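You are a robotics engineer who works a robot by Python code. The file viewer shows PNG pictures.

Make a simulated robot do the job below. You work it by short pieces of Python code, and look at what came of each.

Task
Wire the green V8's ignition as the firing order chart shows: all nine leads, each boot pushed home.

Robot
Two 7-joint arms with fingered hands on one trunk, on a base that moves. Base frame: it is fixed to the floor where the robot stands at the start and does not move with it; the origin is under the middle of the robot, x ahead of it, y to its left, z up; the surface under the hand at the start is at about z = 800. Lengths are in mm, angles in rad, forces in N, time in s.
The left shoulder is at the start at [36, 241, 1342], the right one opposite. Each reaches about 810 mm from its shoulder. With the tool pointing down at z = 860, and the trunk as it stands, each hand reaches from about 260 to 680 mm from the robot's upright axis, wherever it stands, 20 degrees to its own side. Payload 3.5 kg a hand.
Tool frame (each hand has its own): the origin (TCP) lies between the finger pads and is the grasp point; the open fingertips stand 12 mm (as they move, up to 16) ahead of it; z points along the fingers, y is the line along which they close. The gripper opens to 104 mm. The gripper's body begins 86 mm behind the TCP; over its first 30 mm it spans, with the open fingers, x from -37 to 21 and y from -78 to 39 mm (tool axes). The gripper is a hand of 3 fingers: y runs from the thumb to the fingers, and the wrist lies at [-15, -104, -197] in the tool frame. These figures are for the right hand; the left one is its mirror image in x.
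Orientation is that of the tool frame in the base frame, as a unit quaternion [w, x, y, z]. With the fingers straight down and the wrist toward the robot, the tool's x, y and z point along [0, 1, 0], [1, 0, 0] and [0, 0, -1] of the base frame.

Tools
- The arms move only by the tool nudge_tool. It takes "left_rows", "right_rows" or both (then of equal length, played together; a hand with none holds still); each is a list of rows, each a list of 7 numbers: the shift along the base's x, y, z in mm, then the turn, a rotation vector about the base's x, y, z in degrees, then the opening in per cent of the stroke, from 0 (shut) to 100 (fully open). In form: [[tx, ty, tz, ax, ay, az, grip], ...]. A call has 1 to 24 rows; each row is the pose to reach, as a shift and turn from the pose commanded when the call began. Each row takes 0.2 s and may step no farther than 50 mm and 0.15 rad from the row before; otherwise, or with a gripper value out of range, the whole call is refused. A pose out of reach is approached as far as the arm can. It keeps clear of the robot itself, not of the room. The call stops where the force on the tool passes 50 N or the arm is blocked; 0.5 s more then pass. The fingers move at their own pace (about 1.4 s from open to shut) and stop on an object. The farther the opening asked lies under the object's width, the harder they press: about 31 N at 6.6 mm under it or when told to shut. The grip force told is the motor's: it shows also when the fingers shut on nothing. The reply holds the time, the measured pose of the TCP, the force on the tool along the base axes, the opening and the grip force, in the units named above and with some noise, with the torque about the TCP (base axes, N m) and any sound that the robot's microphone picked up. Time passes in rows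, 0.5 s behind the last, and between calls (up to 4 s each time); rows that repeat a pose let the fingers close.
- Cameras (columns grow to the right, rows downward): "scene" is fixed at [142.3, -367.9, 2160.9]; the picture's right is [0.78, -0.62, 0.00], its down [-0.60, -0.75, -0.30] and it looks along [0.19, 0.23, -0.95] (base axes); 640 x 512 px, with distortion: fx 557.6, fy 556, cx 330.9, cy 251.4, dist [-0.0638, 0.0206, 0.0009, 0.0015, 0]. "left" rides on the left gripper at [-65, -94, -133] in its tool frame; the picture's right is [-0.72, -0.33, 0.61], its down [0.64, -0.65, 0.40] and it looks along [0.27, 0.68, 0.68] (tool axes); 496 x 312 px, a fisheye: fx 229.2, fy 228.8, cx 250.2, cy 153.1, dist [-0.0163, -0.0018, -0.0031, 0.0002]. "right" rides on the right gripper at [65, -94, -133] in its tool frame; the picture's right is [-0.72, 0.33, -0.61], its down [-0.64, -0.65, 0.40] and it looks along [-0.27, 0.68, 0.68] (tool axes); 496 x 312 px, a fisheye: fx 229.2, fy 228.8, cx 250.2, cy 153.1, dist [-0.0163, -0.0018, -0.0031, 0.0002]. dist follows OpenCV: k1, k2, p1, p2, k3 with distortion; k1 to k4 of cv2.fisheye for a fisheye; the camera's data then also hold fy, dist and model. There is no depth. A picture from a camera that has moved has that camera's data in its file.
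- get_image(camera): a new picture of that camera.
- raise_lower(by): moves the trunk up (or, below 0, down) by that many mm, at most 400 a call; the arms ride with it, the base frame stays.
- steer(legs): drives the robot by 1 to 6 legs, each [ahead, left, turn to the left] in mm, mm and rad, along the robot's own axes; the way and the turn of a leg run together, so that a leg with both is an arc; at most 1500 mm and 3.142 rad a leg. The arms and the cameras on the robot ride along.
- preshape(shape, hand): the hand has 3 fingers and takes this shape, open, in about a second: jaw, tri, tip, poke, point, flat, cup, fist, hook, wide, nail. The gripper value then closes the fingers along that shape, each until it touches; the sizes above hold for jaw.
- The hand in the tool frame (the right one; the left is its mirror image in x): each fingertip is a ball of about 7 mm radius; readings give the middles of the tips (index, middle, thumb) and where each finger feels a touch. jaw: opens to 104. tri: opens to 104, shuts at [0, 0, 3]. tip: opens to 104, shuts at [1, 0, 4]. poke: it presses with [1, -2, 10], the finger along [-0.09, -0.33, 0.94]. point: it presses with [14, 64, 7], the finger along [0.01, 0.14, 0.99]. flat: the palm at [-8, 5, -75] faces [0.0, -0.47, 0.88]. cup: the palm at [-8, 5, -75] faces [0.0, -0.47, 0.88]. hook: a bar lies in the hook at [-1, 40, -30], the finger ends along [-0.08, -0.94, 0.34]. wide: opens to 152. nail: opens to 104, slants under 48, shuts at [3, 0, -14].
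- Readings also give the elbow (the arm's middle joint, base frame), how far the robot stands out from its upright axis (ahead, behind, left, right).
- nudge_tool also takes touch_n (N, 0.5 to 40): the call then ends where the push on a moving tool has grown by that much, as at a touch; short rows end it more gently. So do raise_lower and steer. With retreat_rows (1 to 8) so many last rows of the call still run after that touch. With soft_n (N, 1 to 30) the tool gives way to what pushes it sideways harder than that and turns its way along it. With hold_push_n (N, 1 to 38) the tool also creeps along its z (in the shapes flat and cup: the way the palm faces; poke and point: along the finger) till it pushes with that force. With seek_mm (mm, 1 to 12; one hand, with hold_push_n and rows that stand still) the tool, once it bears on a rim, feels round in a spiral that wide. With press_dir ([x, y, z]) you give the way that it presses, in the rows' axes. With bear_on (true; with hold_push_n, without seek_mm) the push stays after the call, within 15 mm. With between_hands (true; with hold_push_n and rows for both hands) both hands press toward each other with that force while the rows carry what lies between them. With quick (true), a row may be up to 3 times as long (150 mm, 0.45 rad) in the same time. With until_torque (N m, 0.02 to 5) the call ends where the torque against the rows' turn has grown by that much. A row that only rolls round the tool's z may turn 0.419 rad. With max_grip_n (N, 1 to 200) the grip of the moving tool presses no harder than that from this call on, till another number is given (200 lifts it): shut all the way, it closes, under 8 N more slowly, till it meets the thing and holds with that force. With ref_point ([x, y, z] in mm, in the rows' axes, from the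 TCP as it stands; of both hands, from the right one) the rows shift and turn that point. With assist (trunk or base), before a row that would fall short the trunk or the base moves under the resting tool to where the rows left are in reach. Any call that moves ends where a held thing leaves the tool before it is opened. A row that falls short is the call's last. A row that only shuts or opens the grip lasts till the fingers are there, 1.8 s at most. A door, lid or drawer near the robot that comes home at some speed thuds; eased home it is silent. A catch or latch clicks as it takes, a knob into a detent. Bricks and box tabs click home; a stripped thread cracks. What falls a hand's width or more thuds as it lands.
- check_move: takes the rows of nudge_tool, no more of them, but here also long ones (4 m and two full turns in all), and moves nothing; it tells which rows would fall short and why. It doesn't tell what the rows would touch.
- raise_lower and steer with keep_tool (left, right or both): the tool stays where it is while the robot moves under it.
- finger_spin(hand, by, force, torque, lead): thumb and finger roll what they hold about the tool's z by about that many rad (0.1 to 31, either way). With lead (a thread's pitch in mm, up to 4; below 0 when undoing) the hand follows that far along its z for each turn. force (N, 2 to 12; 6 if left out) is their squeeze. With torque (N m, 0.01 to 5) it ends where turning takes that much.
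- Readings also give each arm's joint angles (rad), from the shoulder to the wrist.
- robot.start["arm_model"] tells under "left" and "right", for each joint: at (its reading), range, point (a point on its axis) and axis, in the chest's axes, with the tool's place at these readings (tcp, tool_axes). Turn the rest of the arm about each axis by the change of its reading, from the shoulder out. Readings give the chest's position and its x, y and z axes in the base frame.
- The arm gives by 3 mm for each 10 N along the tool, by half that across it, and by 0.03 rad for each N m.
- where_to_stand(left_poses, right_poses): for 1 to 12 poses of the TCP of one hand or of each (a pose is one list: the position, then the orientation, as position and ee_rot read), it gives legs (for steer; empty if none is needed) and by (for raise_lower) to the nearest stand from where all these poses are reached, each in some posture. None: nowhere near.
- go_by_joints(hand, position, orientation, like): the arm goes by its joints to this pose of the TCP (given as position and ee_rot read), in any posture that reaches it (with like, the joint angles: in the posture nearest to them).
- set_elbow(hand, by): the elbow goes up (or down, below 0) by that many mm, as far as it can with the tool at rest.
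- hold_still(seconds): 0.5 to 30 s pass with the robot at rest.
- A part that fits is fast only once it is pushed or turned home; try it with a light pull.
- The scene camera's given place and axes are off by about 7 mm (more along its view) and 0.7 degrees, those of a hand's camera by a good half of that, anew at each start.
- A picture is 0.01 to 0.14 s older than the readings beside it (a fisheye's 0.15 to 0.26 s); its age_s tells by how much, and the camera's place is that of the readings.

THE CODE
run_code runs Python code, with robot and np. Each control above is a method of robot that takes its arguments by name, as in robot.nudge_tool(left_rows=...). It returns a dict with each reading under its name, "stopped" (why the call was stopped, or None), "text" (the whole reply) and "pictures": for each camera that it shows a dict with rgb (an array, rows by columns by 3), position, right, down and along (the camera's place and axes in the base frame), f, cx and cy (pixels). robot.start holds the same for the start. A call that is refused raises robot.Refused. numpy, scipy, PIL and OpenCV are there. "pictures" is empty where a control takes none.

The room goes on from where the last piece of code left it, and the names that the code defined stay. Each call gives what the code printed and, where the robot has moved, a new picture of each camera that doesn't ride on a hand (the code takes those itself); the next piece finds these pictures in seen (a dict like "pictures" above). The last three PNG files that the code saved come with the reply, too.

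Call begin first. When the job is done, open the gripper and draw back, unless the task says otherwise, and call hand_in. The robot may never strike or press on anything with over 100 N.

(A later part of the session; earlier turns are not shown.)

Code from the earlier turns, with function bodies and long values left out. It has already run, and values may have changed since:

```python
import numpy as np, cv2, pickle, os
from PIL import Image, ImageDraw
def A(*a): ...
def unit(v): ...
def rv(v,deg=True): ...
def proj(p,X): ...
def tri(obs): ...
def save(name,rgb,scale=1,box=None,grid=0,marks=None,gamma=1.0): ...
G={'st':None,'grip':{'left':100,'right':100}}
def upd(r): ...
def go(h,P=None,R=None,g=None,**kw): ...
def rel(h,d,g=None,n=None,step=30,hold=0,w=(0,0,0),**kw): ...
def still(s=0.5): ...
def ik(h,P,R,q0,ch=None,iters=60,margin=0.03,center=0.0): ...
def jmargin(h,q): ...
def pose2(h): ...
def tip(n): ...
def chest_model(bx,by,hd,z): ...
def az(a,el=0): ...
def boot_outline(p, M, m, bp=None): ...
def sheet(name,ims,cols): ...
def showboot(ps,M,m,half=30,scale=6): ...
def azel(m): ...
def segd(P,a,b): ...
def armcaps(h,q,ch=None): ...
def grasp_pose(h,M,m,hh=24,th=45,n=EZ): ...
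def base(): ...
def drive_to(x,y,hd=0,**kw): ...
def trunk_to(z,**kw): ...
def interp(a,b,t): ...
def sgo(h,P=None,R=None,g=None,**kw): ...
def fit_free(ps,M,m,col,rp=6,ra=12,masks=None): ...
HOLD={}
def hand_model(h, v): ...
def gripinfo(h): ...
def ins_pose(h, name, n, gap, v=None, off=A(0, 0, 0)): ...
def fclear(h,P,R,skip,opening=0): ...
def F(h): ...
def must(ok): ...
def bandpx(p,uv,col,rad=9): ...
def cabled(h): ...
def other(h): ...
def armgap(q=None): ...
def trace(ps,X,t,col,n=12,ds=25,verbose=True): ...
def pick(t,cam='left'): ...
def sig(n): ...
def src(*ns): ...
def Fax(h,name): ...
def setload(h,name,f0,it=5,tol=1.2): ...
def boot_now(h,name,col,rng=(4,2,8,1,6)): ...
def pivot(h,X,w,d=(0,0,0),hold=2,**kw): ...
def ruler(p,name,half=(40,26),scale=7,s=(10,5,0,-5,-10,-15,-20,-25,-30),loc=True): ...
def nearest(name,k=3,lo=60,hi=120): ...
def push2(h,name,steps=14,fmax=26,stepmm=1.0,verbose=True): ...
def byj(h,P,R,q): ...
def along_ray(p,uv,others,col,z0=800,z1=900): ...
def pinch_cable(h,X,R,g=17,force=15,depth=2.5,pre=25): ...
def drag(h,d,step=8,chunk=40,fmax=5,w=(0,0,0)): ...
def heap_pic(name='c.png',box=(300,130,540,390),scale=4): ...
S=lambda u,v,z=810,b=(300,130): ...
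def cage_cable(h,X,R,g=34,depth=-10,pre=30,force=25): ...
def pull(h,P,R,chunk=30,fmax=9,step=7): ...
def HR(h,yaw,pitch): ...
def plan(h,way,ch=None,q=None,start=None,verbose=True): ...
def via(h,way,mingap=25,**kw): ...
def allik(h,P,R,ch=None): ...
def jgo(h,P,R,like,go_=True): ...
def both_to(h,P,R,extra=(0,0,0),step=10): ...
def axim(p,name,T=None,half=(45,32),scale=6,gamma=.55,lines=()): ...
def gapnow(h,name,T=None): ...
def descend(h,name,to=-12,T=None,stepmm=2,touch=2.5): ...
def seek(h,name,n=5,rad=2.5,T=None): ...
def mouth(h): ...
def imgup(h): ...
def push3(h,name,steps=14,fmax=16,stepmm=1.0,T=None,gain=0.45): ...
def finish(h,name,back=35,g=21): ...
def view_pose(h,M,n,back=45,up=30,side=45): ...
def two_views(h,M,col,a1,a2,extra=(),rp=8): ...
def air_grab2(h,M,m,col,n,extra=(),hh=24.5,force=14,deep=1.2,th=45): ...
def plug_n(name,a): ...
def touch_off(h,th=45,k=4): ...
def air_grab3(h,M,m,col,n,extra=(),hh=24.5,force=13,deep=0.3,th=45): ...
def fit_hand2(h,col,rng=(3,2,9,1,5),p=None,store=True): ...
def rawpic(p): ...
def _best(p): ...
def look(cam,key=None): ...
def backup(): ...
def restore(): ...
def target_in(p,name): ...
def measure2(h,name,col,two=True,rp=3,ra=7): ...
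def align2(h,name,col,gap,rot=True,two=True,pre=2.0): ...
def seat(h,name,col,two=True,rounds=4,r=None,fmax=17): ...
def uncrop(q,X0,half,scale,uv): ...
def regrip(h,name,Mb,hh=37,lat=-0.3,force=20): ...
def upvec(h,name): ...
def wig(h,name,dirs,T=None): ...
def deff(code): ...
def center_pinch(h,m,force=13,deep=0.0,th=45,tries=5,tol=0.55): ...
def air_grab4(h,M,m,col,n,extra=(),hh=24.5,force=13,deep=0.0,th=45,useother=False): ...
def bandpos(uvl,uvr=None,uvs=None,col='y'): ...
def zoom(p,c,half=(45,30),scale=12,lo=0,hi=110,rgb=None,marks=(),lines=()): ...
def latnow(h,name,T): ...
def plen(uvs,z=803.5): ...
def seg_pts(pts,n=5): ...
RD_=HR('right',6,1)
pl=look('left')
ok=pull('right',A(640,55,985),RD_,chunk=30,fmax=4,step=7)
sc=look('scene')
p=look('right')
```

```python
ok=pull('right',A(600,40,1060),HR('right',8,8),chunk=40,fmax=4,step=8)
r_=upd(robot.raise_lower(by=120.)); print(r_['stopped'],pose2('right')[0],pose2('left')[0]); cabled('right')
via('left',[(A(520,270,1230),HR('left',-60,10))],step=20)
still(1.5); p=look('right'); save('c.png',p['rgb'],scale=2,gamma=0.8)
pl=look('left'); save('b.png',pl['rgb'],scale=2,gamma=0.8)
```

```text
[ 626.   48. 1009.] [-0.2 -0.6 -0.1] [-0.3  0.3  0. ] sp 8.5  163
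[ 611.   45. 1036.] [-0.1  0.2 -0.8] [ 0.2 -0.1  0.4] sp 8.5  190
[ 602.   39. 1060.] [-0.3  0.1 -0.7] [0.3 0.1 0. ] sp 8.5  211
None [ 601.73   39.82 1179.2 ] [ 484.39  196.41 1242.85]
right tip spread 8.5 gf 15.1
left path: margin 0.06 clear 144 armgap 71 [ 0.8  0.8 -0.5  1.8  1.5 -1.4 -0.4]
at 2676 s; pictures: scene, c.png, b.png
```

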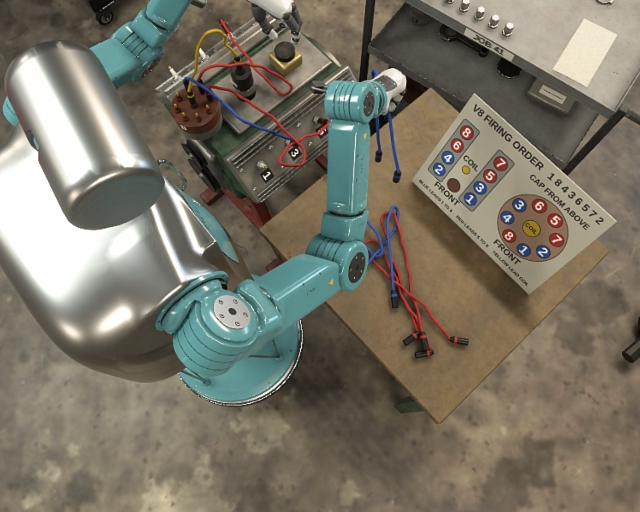

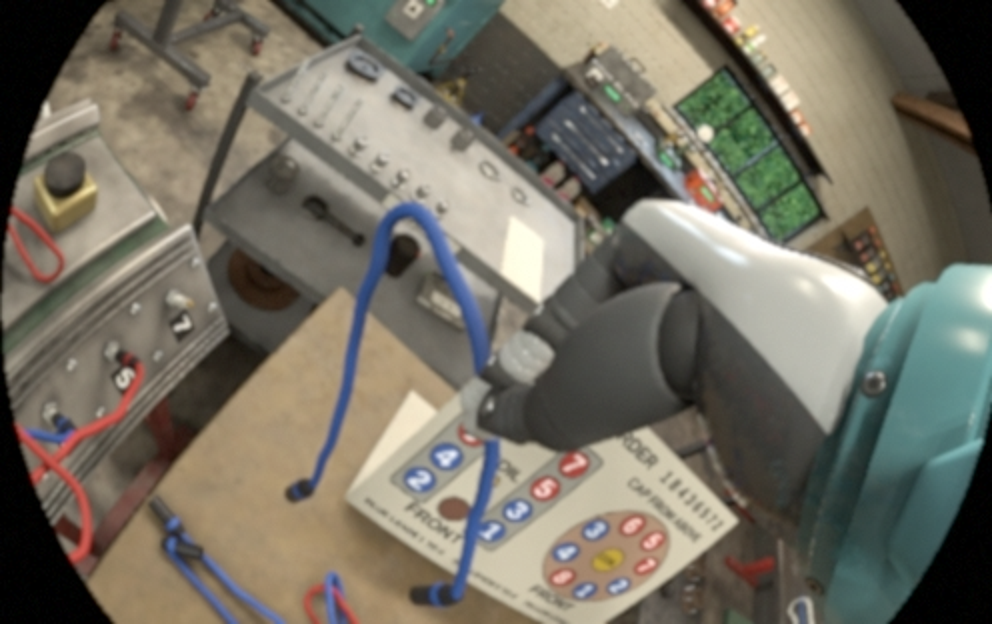

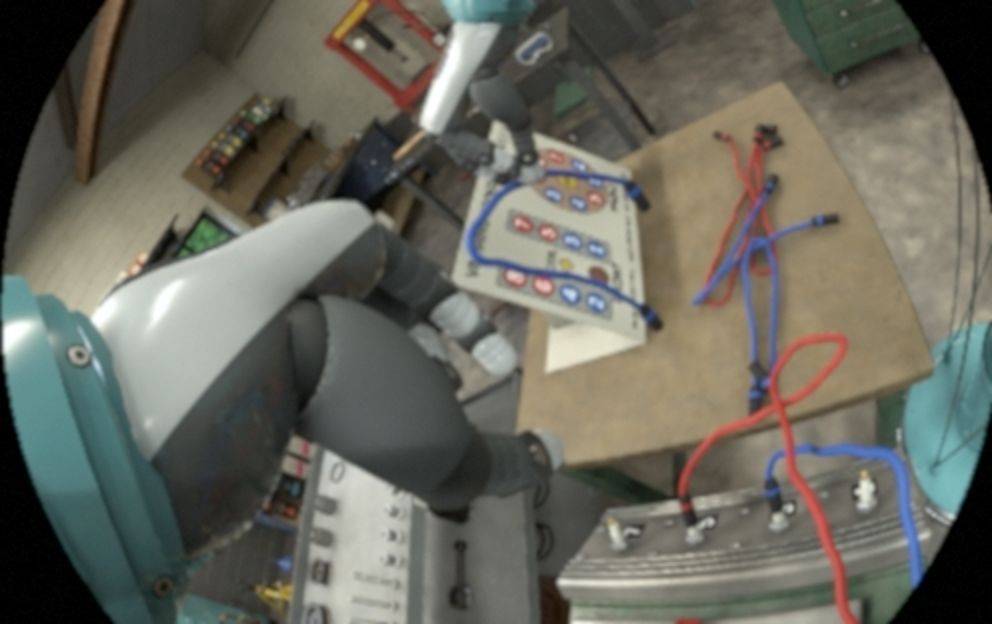

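```python
sc=look('scene')
Bs,res=bandpos((318,95),(221,298),(396,176),'b'); print(Bs.round(1),res.round(1))
Bl,res=bandpos((326,157),(151,244),(378,157),'b'); print(Bl.round(1),res.round(1))
out=[]
for B in (Bs,Bl):
    m0=unit(A(0,0.5,-1)); M,m,s=fit_free([p,pl,sc],B+m0*29,m0,'b',rp=12,ra=30); print(M.round(1),m.round(2),azel(m),s); out+=showboot([p,pl,sc],M,m,half=20,scale=7)
    if B is Bs: Ms,ms=M,m
    else: Ml,ml=M,m
sheet('a.png',out,3); print(pose2('right'))
print(tri([(p,(205,104)),(pl,(236,127))]))
```

```text
[ 570.8  -54.1 1041.9] [[ 1.2  1. ]
 [ 0.8  0.5]
 [ 0.2 -1.2]]
[607.   39.9 945.9] [[ 0.1  0.2]
 [-0.   0.5]
 [ 0.3 -0.6]]
[ 570.9  -54.5 1019.3] [-0.01 -0.01 -1.  ] (232.4, -89.0) 34.66150716908192
[607.1  40.3 923.9] [ 0.   -0.01 -1.  ] (270.5, -89.2) 33.1720097958893
(array([ 602.07,   40.24, 1179.86]), array([[-0.14,  0.98,  0.14],
       [ 0.99,  0.14,  0.02],
       [ 0.  ,  0.14, -0.99]]))
(array([ 637.84,  113.35, 1183.83]), array([[-0.7 ,  0.71],
       [-1.75, -0.43]]))
at 2676 s; pictures: a.png
```

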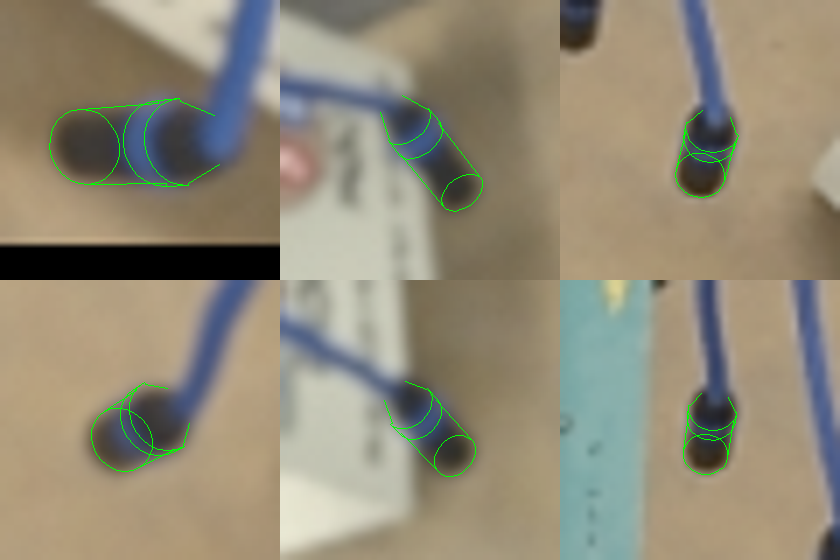

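```python
H0=A(26,0,45,0,0)
for a_ in (100,115,130,145,160,175):
    print(a_,[fclear('left',*ins_pose('left','c4',az(a_),g_,v=v_),'c4',opening=o_) for g_,v_,o_ in ((5,H0,0),(-11,H0,0),(-11,H0,5),(-18,A(36.5,0,44,0,0),0))])
ql=A(G['st']['left_joint angles']); qr=A(G['st']['right_joint angles'])
Pc,Rc=ins_pose('left','c4',az(140),0,v=H0)
for bx,by,z in [(-90,480,1480),(-90,540,1480),(-60,480,1500),(-130,480,1480),(-90,420,1480)]:
    ch=chest_model(bx,by,0,z)
    sl=allik('left',Pc,Rc,ch)
    for yaw in (10,30):
        Ph=tip('c4')+rv((0,0,yaw-8))@A(31,94,161)
        q2,e2,_=ik('right',Ph,HR('right',yaw,8),A(0.6,0.3,-0.7,1.8,0.4,-1.2,0.4),ch=ch,iters=100,center=0.1)
        if sl:
            q1=sl[0][0]; cl=armcaps('left',q1,ch); cr=armcaps('right',q2,ch)
            gap=min(segd(np.linspace(a1,b1,12),a2,b2).min()-r1-r2 for (a1,b1,r1) in cl.values() for (a2,b2,r2) in cr.values())
            print(bx,by,z,yaw,q1.round(1),sl[0][1:3],round(e2,1),np.min(jmargin('right',q2)).round(2),round(gap))
```

```text
100 [(-0.6, 'c3'), (-4.3, 'c3'), (-7.2, 'c3'), (-3.1, 'c3')]
115 [(5.0, 'c3'), (1.1, 'c3'), (-2.7, 'c3'), (1.6, 'c3')]
130 [(7.2, 'c3'), (3.5, 'c3'), (1.4, 'c3'), (3.5, 'c3')]
145 [(10.8, 'c3'), (7.3, 'c3'), (7.3, 'c3'), (7.4, 'c3')]
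160 [(15.3, 'c3'), (10.9, 'c8'), (9.2, 'c8'), (12.1, 'c3')]
175 [(16.9, 'c0'), (12.2, 'c8'), (11.5, 'c8'), (15.3, 'c8')]
-90 480 1480 10 [ 0.6  0.5 -1.3  1.3 -1.4  0.6  0.8] (0.85, 73) 0.0 0.38 34
-90 480 1480 30 [ 0.6  0.5 -1.3  1.3 -1.4  0.6  0.8] (0.85, 73) 0.0 0.5 25
-90 540 1480 10 [ 0.7  0.3 -1.4  1.3 -1.4  0.5  0.9] (0.7, 73) 0.0 0.51 37
-90 540 1480 30 [ 0.7  0.3 -1.4  1.3 -1.4  0.5  0.9] (0.7, 73) 0.0 0.57 25
-60 480 1500 10 [ 0.6  0.5 -1.3  1.4 -1.4  0.6  0.8] (0.87, 73) 0.0 0.37 34
-60 480 1500 30 [ 0.6  0.5 -1.3  1.4 -1.4  0.6  0.8] (0.87, 73) 0.0 0.5 25
-130 480 1480 10 [ 0.7  0.4 -1.2  1.1 -1.3  0.7  0.7] (0.76, 73) 0.0 0.37 29
-130 480 1480 30 [ 0.7  0.4 -1.2  1.1 -1.3  0.7  0.7] (0.76, 73) 0.0 0.49 25
-90 420 1480 10 [ 0.6  0.6 -1.2  1.4 -1.3  0.7  0.7] (0.98, 73) 0.0 0.22 29
-90 420 1480 30 [ 0.6  0.6 -1.2  1.4 -1.3  0.7  0.7] (0.98, 73) 0.0 0.34 25
at 2676 s; pictures: none, as the robot has not moved
```

```python
def agap(q1,q2,ch):
    cl=armcaps('left',q1,ch); cr=armcaps('right',q2,ch)
    return min((round(segd(np.linspace(a1,b1,12),a2,b2).min()-r1-r2),k1,k2) for k1,(a1,b1,r1) in cl.items() for k2,(a2,b2,r2) in cr.items())
Pc,Rc=ins_pose('left','c4',az(157),0,v=H0)
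for bx,by,z in [(-90,500,1480),(-70,540,1480)]:
    ch=chest_model(bx,by,0,z)
    sl=allik('left',Pc,Rc,ch); print([(s[0].round(1),s[1]) for s in sl])
    for yaw,roll in ((8,0),(8,20),(-10,20),(8,30)):
        Ph=tip('c4')+rv((0,0,yaw-8))@A(31,94,161)
        q2,e2,_=ik('right',Ph,rv((0,0,yaw))@rv((roll,0,0))@HR('right',0,5),A(0.6,0.3,-0.7,1.8,0.4,-1.2,0.4),ch=ch,iters=100,center=0.1)
        print(bx,by,z,yaw,roll,round(e2,1),np.min(jmargin('right',q2)).round(2),agap(sl[0][0],q2,ch))
print(G['st']['left_joint angles'])
```

```text
[(array([ 0.8,  0.5, -1.6,  1.5,  0.8, -0.2, -1. ]), 0.85), (array([ 0.7,  0.4, -1.4,  1.5,  1. , -0.3, -1.4]), 0.85), (array([ 0.5,  0.4, -1.3,  1.5, -2.1,  0.4,  1.6]), 0.8), (array([ 0.3,  0.3, -0.9,  1.5,  1.1, -0.6, -1.8]), 0.73), (array([ 0.9,  0.4, -1.9,  1.5,  0. , -0.1, -0. ]), 0.7), (array([ 1. ,  0.4, -2. ,  1.5, -0.5, -0.1,  0.6]), 0.59)]
-90 500 1480 8 0 0.0 0.41 (25, 'fore', 'cam')
-90 500 1480 8 20 0.0 0.55 (61, 'fore', 'cam')
-90 500 1480 -10 20 0.0 0.46 (60, 'fore', 'cam')
-90 500 1480 8 30 0.0 0.59 (67, 'wrist', 'wrist')
[(array([ 0.7,  0.4, -1.5,  1.5,  0.6, -0.3, -0.9]), 0.77), (array([ 0.9,  0.3, -1.8,  1.5,  0. , -0.2, -0.1]), 0.73), (array([ 0.3,  0.3, -1. ,  1.5,  0.9, -0.6, -1.6]), 0.65), (array([ 1. ,  0.3, -2. ,  1.5, -0.3, -0.2,  0.4]), 0.6), (array([ 0.4,  0.3, -1.1,  1.5, -2.3,  0.5,  1.7]), 0.59)]
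-70 540 1480 8 0 0.0 0.44 (31, 'fore', 'cam')
-70 540 1480 8 20 0.0 0.59 (61, 'fore', 'cam')
-70 540 1480 -10 20 0.0 0.53 (61, 'fore', 'cam')
-70 540 1480 8 30 0.0 0.59 (67, 'wrist', 'wrist')
[0.728, 0.489, -0.134, 1.826, 1.218, -1.705, -0.454]
at 2676 s; pictures: none, as the robot has not moved
```

```python
Rh=rv((0,0,5))@rv((20,0,0))@HR('right',0,6)
go('left',pose2('left')[0]+A(-40,60,0),None,step=20)
trunk_to(1500)
must(sgo('right',A(490,60,1270),Rh,step=9,astep=0.05)); cabled('right')
Mg=A(462,-15,1100)
P,R=grasp_pose('left',Mg,A(0,0,-1.),hh=27,th=45,n=az(157))
Pv=P-R[:,2]*85+A(-10,0,-25)
print(Pv,plan('left',[(A(390,200,1250),HR('left',-40,20)),(Pv,R)]))
```

```text
right tip spread 8.5 gf 15.2
left path fails in leg 0 [ 390.  200. 1250.] [ 0.15  0.89 -0.44  2.49  0.71 -1.    0.3 ]
[ 394.4     9.45 1164.58] None
at 2684 s; pictures: scene
```

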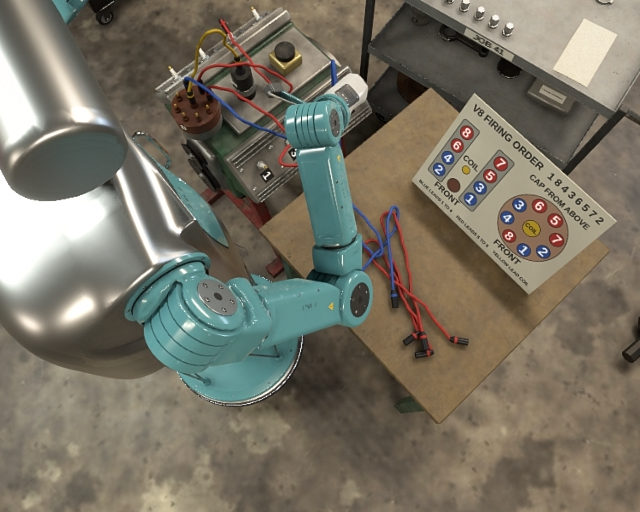

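```python
drive_to(-50,60,0,keep_tool='right'); print(base(),pose2('right')[0],pose2('left')[0]); cabled('right')
Pl0,Rl0=pose2('left')
way=[(A(375,200,1200),interp((Pl0,Rl0),(Pv,R),0.75)[1]),(Pv,R)]
ok=plan('left',way)
if ok and ok[3]>25:
    via('left',way,g=30,step=20)
    still(1.0); pl=look('left'); p=look('right')
    save('b.png',pl['rgb'],scale=2,gamma=0.8); save('c.png',p['rgb'],scale=2,gamma=0.8)
```

```text
[-50.7   55.3    0.02] [ 486.11   59.93 1271.32] [ 376.82  326.76 1329.61]
right tip spread 8.5 gf 14.9
left path: margin 0.50 clear 279 armgap 67 [ 0.6  0.3 -0.9  1.7  0.9 -0.9 -1.4]
left path: margin 0.50 clear 279 armgap 67 [ 0.6  0.3 -0.9  1.7  0.9 -0.9 -1.4]
at 2701 s; pictures: scene, b.png, c.png
```

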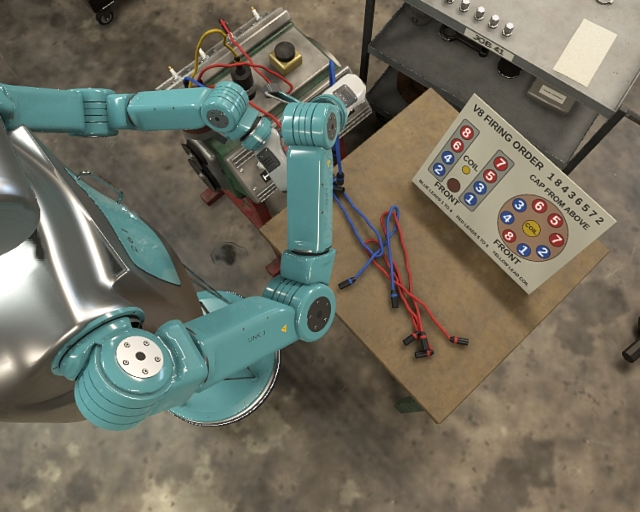

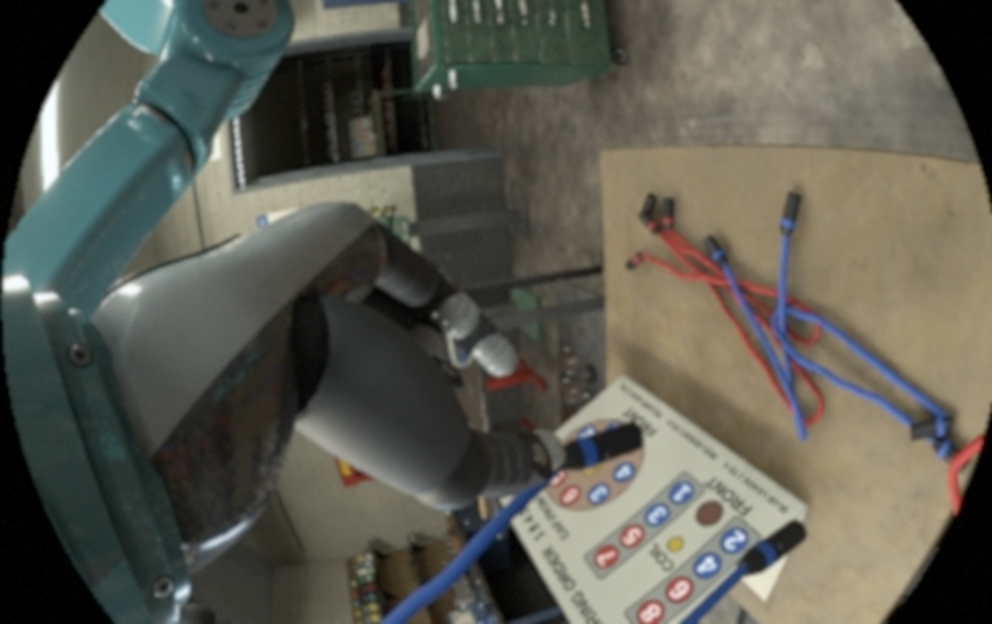

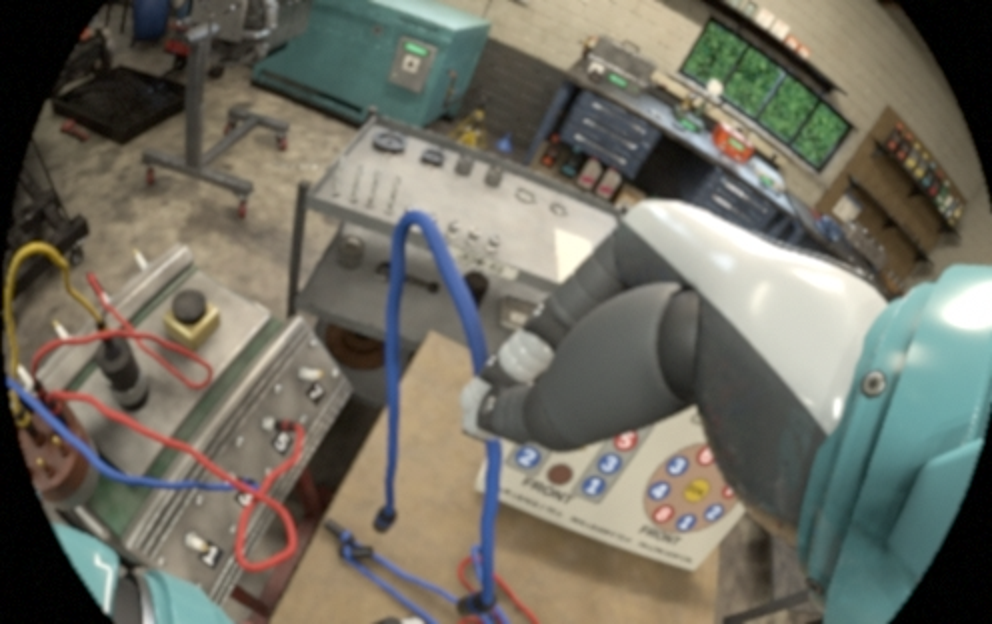

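```python
deff('''
def hang_fit(uvl,uvr,uvs,col,wait=1.0,n=2):
    global pl,p,sc
    out=[]
    for i in range(n):
        still(wait if i==0 else 0.5); pl=look('left'); p=look('right'); sc=look('scene')
        obs=[(pp,bandpx(pp,uv,col,rad=rr)) for pp,uv,rr in ((pl,uvl,7),(p,uvr,6),(sc,uvs,4)) if uv is not None]
        B,res=tri([(a,A(b)[:2] if not isinstance(b,tuple) else A(b[0])) for a,b in obs])
        print('band',B.round(1),np.abs(res).max().round(1))
    ps=[a for a,b in obs]
    M,m,s=fit_free(ps,B+A(0,0,-26),A(0,0,-1.),col,rp=7,ra=6)
    print('mouth',M.round(1),m.round(2),round(s,1))
    sheet('a.png',showboot(ps,M,m,half=28,scale=6),3)
    return M,m,ps
''')
print(bandpx(pl,(295,226),'b',rad=7))
M,m,ps=hang_fit((295,226),(239,302),None,'b')
```

```text
[294.07 224.75]
band [ 456.2  -12.7 1117.5] 2.1
band [ 456.4  -12.7 1117.2] 2.0
mouth [ 448.4   -8.  1093.6] [ 0.   -0.01 -1.  ] 31.2
at 2703 s; pictures: scene, a.png
```

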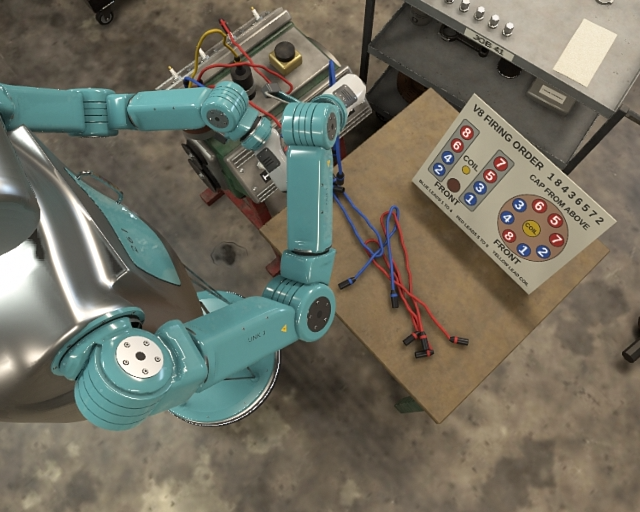

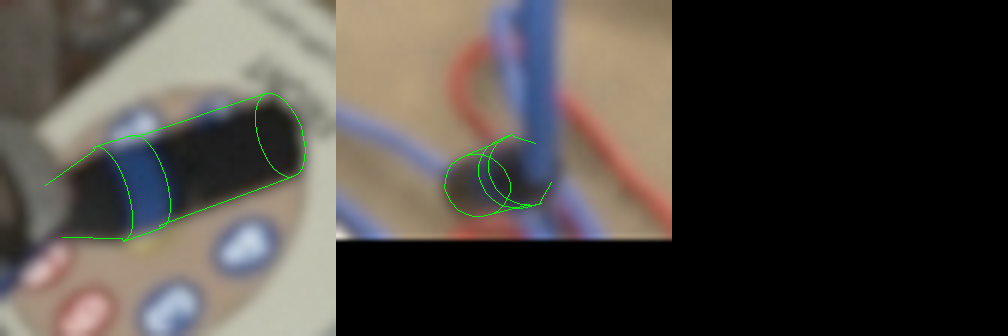

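```python
air_grab4('left',M,m,'b',az(157),extra=[pl,p],hh=27.5,force=11,th=44,top=0)
print(HOLD['left'],F('left').round(1),F('right').round(1)); cabled('right')
```

```text
left path: margin 0.61 clear 281 armgap 86 [ 0.5  0.2 -0.8  1.5  1.  -0.9 -1.6]
boot [ 448.5   -7.6 1094.2] (231.4, -89.4) score 32.9 in tool [27.7 -0.7 44.4 -1.8  0.2]
4 left w 9.9 gf 4.3 tips [[-1.0, 13.0, 4.1], [9.5, -2.4, -52.7], [-0.2, -13.3, 4.0]] touch [[-1.3, 8.1, 3.9], None, [-0.3, -8.2, 4.1]]
  touch offset 0.33
8 left w 11.8 gf 7.7 tips [[-1.3, 12.1, 4.6], [9.0, -2.2, -58.4], [-1.3, -14.2, 3.1]] touch [[-1.0, 7.9, 4.2], None, [-1.8, -8.2, 3.4]]
11 left w 10.6 gf 11.1 tips [[-1.3, 12.1, 4.6], [7.8, -2.8, -58.9], [-1.0, -12.5, 3.2]] touch [[-1.6, 8.1, 3.8], None, [-0.5, -8.2, 3.7]]
  full: offset 0.72 gf 10.8
left hold [27.4  0.  44.   0.  -1.3] gf 10.8
[27.37  0.   44.01  0.   -1.29] [-0.2 -0.1  0.7] [-0.  -0.3 -1. ]
right tip spread 8.5 gf 15.1
at 2714 s; pictures: scene, a.png
```

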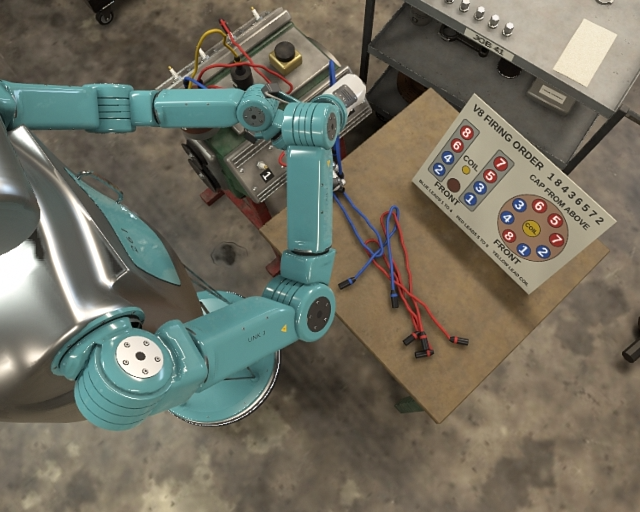

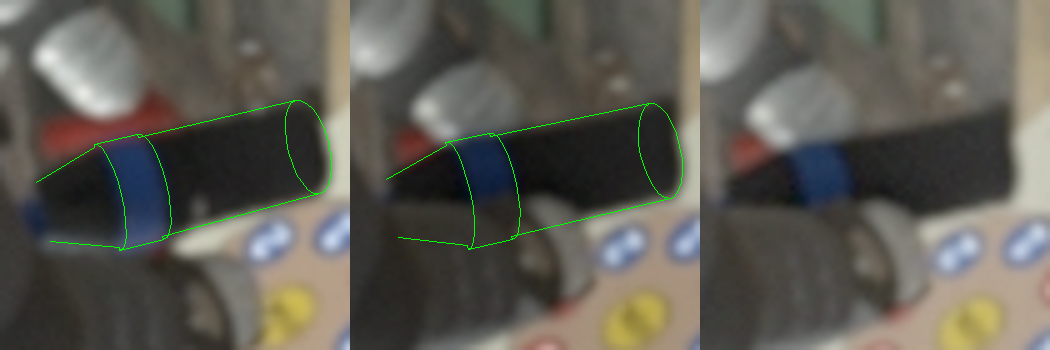

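```python
rel('left',(0,0,0),g=0,hold=1,max_grip_n=9)
P0,R0=pose2('left'); Ph0,Rh0=pose2('right')
print(plan('left',[(P0+A(-95,0,0),R0)]),plan('right',[(Ph0+A(-95,0,0),Rh0)]))
trunk_to(1635)
P0,R0=pose2('left')
both_to('left',P0+A(-95,0,0),R0)
gripinfo('left'); cabled('right')
b=base(); P0,R0=pose2('left'); print(P0,b)
drive_to(b[0]+(319-P0[0]),b[1]+(480-P0[1]),0)
print(base(),pose2('left')[0],pose2('right')[0]); gripinfo('left'); cabled('right')
pl=look('left'); p=look('right')
save('b.png',pl['rgb'],scale=2,gamma=0.8); save('c.png',p['rgb'],scale=2,gamma=0.8)
```

```text
left path: margin 0.61 clear 281 armgap 89 [ 0.4  0.3 -0.9  1.8  0.8 -0.9 -1.4]
right path: margin 0.41 clear 450 armgap 52 [ 0.7  0.3 -0.8  2.1  0.3 -1.6  1.1]
(array([ 0.45,  0.27, -0.94,  1.76,  0.81, -0.86, -1.35]), np.float64(0.6146973361775883), 281, 89) (array([ 0.7 ,  0.27, -0.82,  2.08,  0.31, -1.6 ,  1.1 ]), np.float64(0.40646556420389524), 450, 52)
left w 9.8 gf 8.7 tips [[-1.3, 12.1, 4.6], [7.8, -2.8, -58.9], [-1.6, -13.9, 2.8]] touch [[-0.6, 8.5, 3.7], None, [-0.6, -8.1, 3.6]]
right tip spread 8.5 gf 14.5
[ 352.13   -7.11 1260.25] [-50.7   55.3    0.02]
[-86.4  543.5    0.02] [ 317.09  480.27 1258.57] [ 356.1   547.35 1404.01]
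left w 9.1 gf 9.1 tips [[-1.3, 12.1, 4.6], [7.8, -2.8, -58.9], [-0.3, -13.7, 2.5]] touch [[-1.0, 8.3, 3.8], None, [0.1, -8.6, 3.7]]
right tip spread 8.5 gf 14.9
at 2727 s; pictures: scene, b.png, c.png
```

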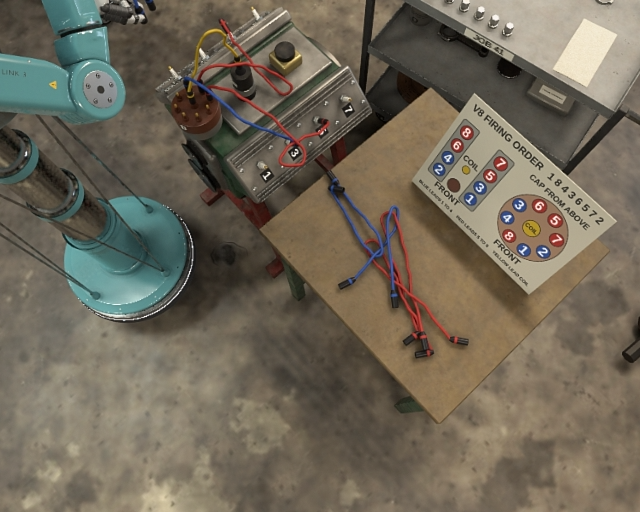

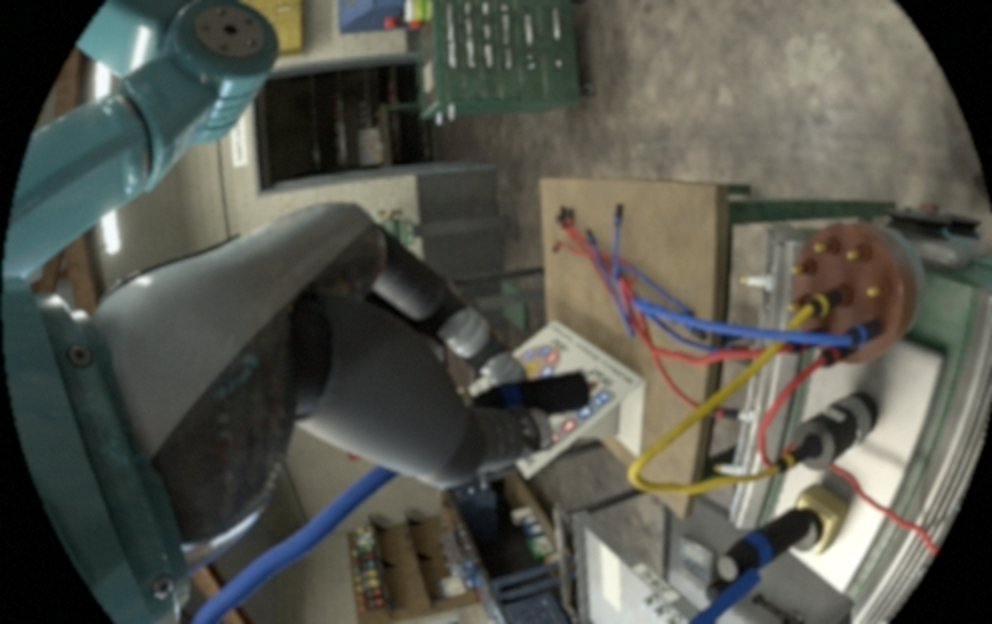

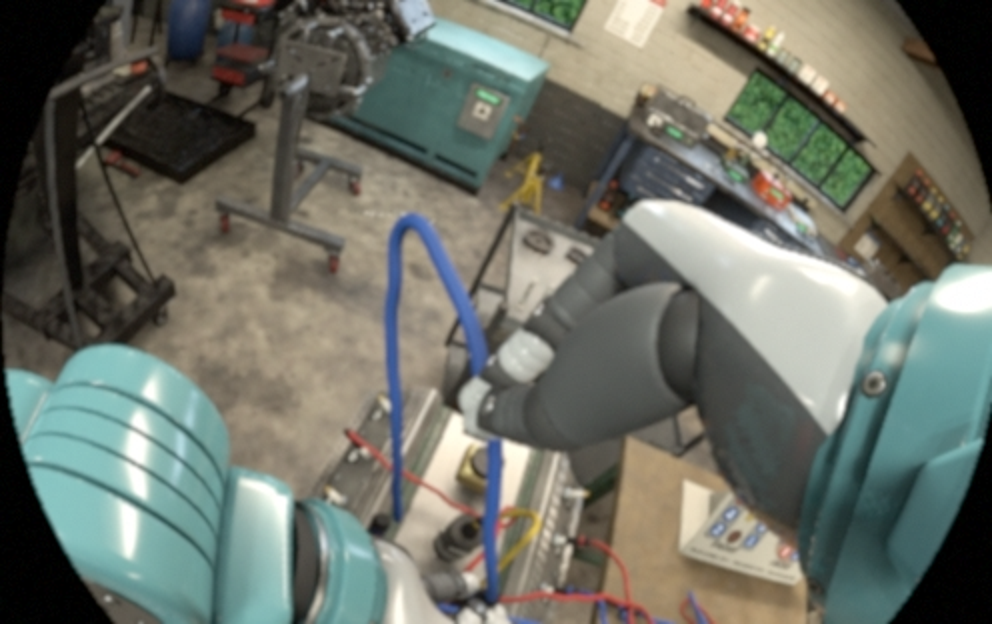

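```python
trunk_to(1485)
n4=az(157)
P,R=ins_pose('left','c4',n4,40)
both_to('left',P,R)
P,R=ins_pose('left','c4',n4,14)
both_to('left',P,R,step=7)
gripinfo('left'); cabled('right'); print(F('left').round(1),F('right').round(1))
r=measure2('left','c4','b',two=False)
sheet('a.png',r['ims'],2)
pl=r['ps'][0]; save('b.png',pl['rgb'],scale=2,gamma=0.8); p=look('right'); save('c.png',p['rgb'],scale=2,gamma=0.8)
```

```text
left w 9.6 gf 8.9 tips [[-1.3, 12.1, 4.6], [7.8, -2.8, -58.9], [-1.5, -13.2, 3.7]] touch [[-0.6, 7.9, 4.5], None, [-0.6, -8.2, 4.8]]
right tip spread 8.5 gf 14.9
[-0.1 -0.3 -1.5] [0.7 0.9 0.8]
hold [29.5  0.6 55.9  0.4  2. ] score 21 | lat [-5.6  0.9  0. ] gap 15.8 tilt 12.0 [(3, True)]  [-0.  0.  0.]
at 2740 s; pictures: scene, a.png, b.png, c.png
```

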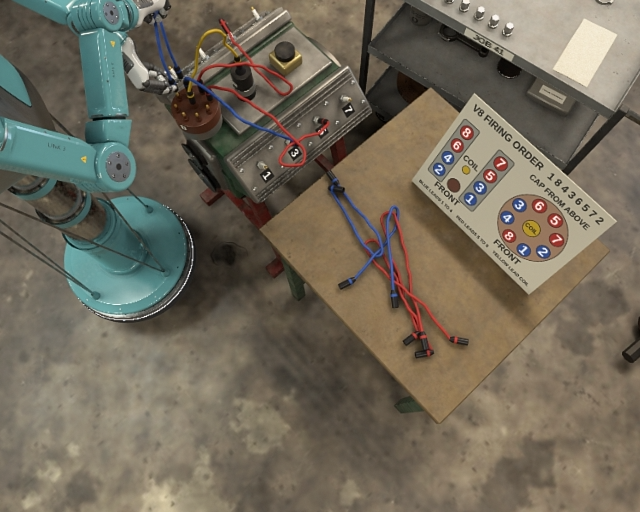

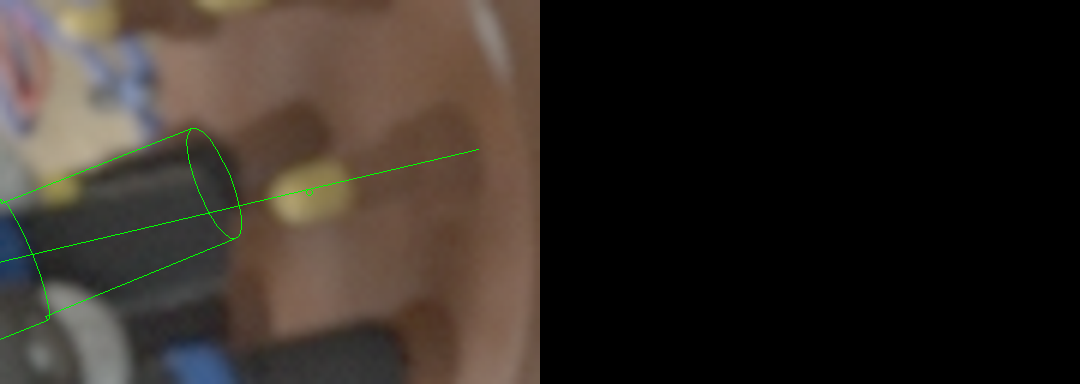

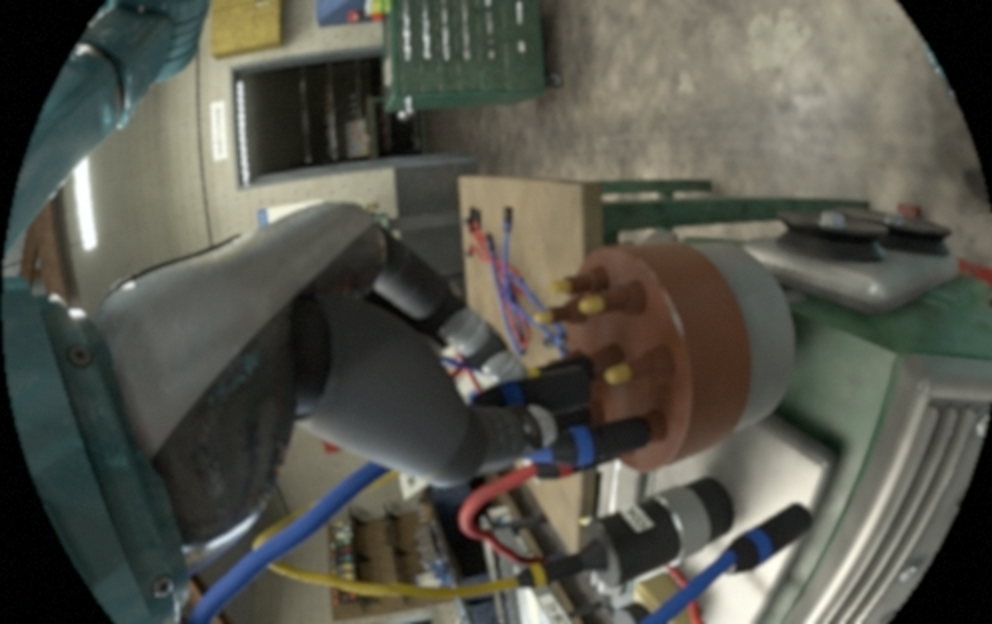

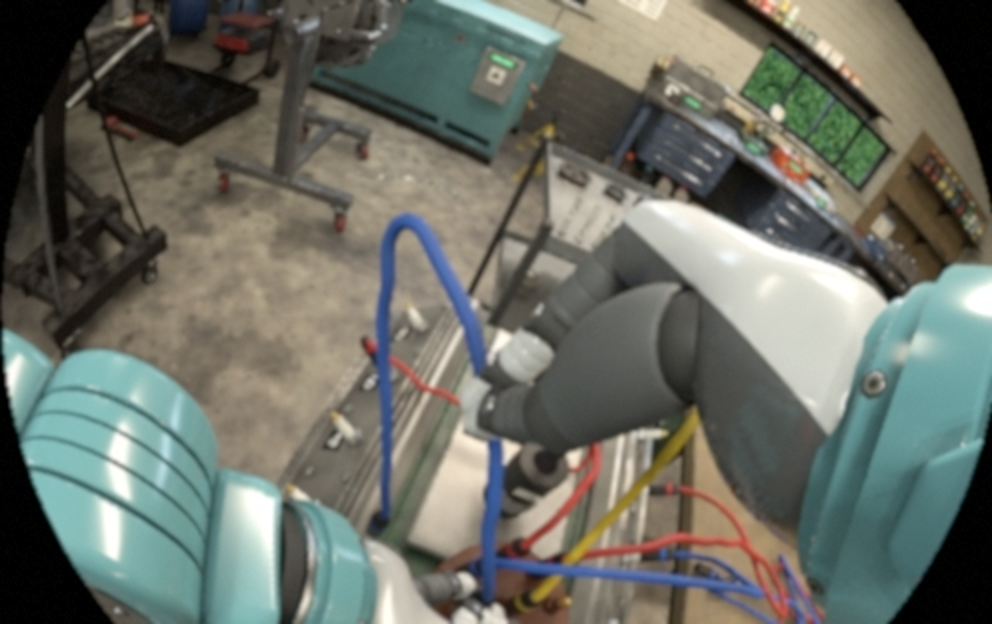

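```python
T=r['T']; print(T-tip('c4'))
HOLD['left']=A(27.4,0,44,0,-1.3)
look2('left','c4',T,'b',fit=False,lo=15,hi=110,oth=False)
sc=look('scene'); im=zoom(sc,proj(sc,tip('c4')+A(0,0,15))[0],half=(22,22),scale=18,lo=0,hi=200,lines=[l for l in boot_outline(sc,*[ (pose2('left')[0]+pose2('left')[1]@hand_model('left',HOLD['left'])[0]), pose2('left')[1]@hand_model('left',HOLD['left'])[1]])],marks=proj(sc,np.array([tip('c4'),tip('c8'),tip('c1'),tip('c2'),tip('c7')])))
Image.fromarray(np.array(im)).save('b.png')
```

```text
[-0.13  1.2   0.2 ]
lat [ 1.5 -0.2  0. ] gap 16.7 tilt 0.3 [ 0. -0.  0.]
at 2741 s; pictures: scene, a.png, b.png
```

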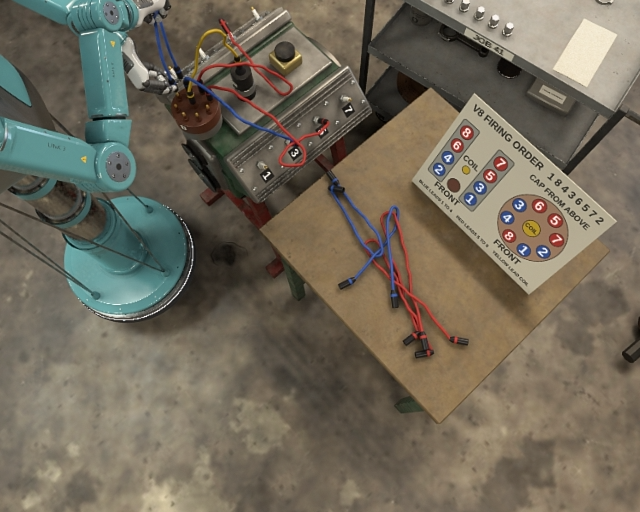

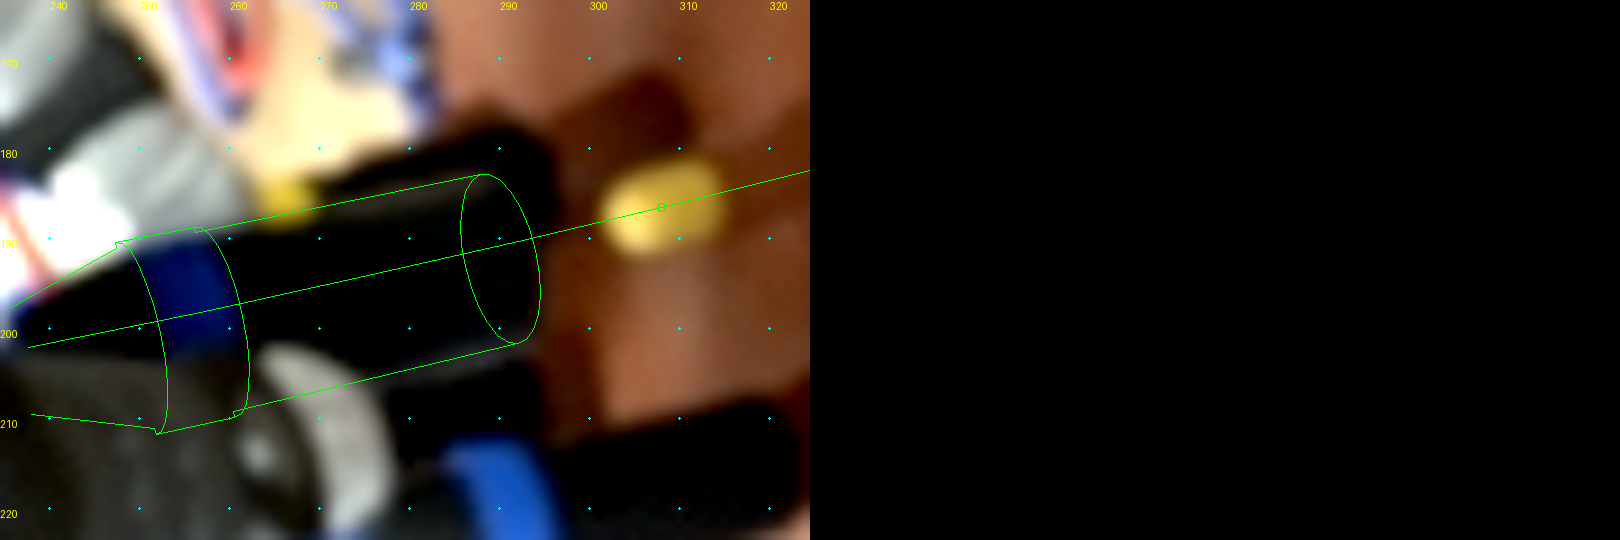

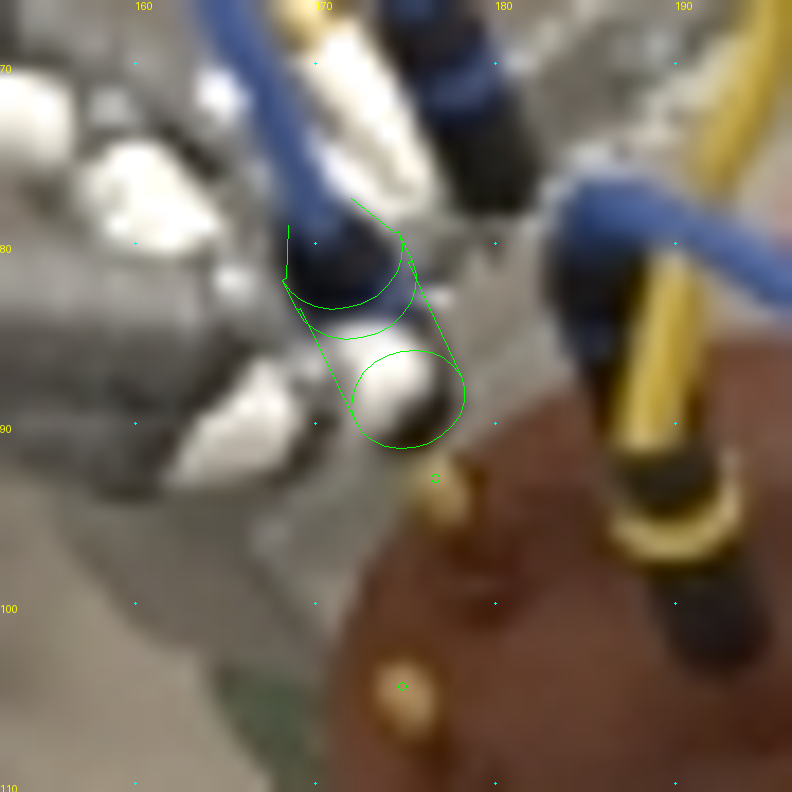

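```python
rel('right',(0,0,-8),n=2)
put_over('left','c4',T,7,rot=1.0)
rel('right',(0,0,-9),n=2)
descend('left','c4',to=-3,T=T)
rel('right',(0,0,-8),n=2)
descend('left','c4',to=-12,T=T)
gripinfo('left'); print(F('left').round(1),F('right').round(1))
look2('left','c4',T,'b',fit=False,lo=15,hi=110,oth=False)
```

```text
turn [ 0.1  0.2 -0. ] shift [-1.7 -0.1 -9.2]
descend ends at gap -3.2
  gap -6.2 F -0.4 [-0.8 -1.4  0. ]
  gap -8.4 F 3.5 [-0.1 -0.4  0. ]
descend ends at gap -8.4
left w 9.4 gf 8.4 tips [[-1.1, 13.1, 4.5], [7.8, -2.8, -58.9], [0.1, -13.4, 2.3]] touch [[-0.3, 8.4, 4.2], None, [-0.2, -8.0, 3.3]]
[-0.1 -0.4  3.5] [ 0.   0.3 -0. ]
lat [-0.2 -2.1  0. ] gap -8.4 tilt 0.4 [ 0.01 -0.    0.  ]
at 2756 s; pictures: scene, a.png
```

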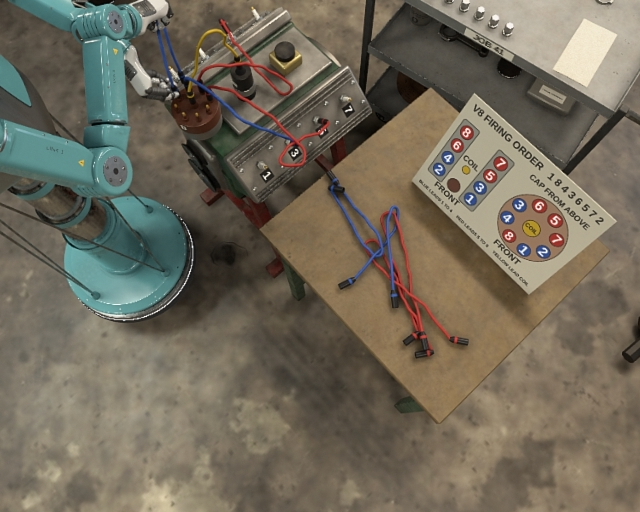

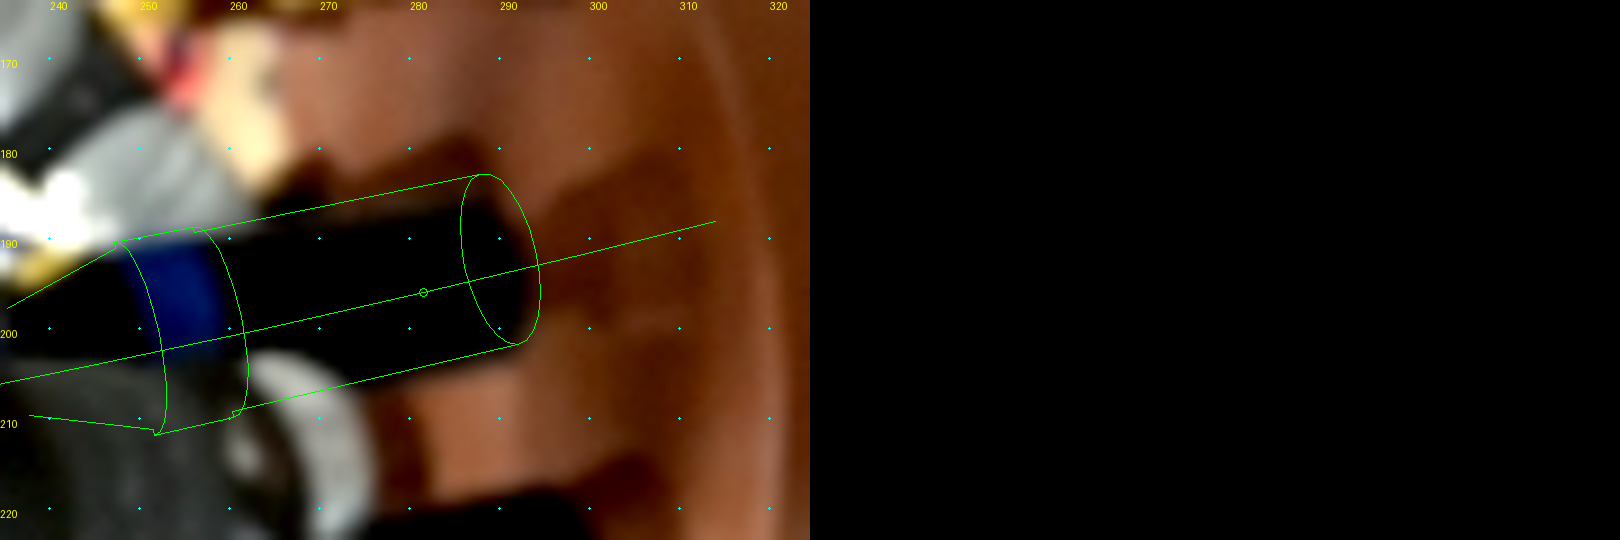

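```python
rel('left',(0.4,2.0,0.5),n=2,hold=2); print(F('left').round(1))
rel('right',(0,0,-4),n=2)
push3('left','c4',steps=6,fmax=7,T=T)
look2('left','c4',T,'b',fit=False,lo=15,hi=110,oth=False)
```

```text
[-0.3 -1.4  1.4]
 1 gap -9.2 [ 0.7 -0.2  0. ] F 3.7 [-0.7 -1.8  0. ]  9.8 [-0.8, -12.7, 3.5]
 2 gap -9.5 [ 0.7 -0.3  0. ] F 4.9 [-0.6 -1.   0. ]  9.8 [-0.8, -12.7, 3.5]
 3 gap -10.3 [ 0.7 -0.7  0. ] F 4.8 [-0.9 -1.1  0. ]  9.8 [-0.8, -12.7, 3.5]
 4 gap -11.3 [-0.1 -0.7  0. ] F 5.5 [-0.2 -0.4  0. ]  9.8 [0.1, -13.6, 3.1]
 5 gap -12.2 [-0.5 -0.8  0. ] F 6.8 [-0.3 -1.   0. ]  9.8 [0.1, -13.6, 3.1]
 6 gap -12.9 [ 0.6 -1.2  0. ] F 7.9 [-0.3 -0.5  0. ]  9.8 [0.1, -13.6, 3.1]
lat [ 0.4 -2.2  0. ] gap -12.7 tilt 0.3 [ 0. -0.  0.]
at 2765 s; pictures: scene, a.png
```

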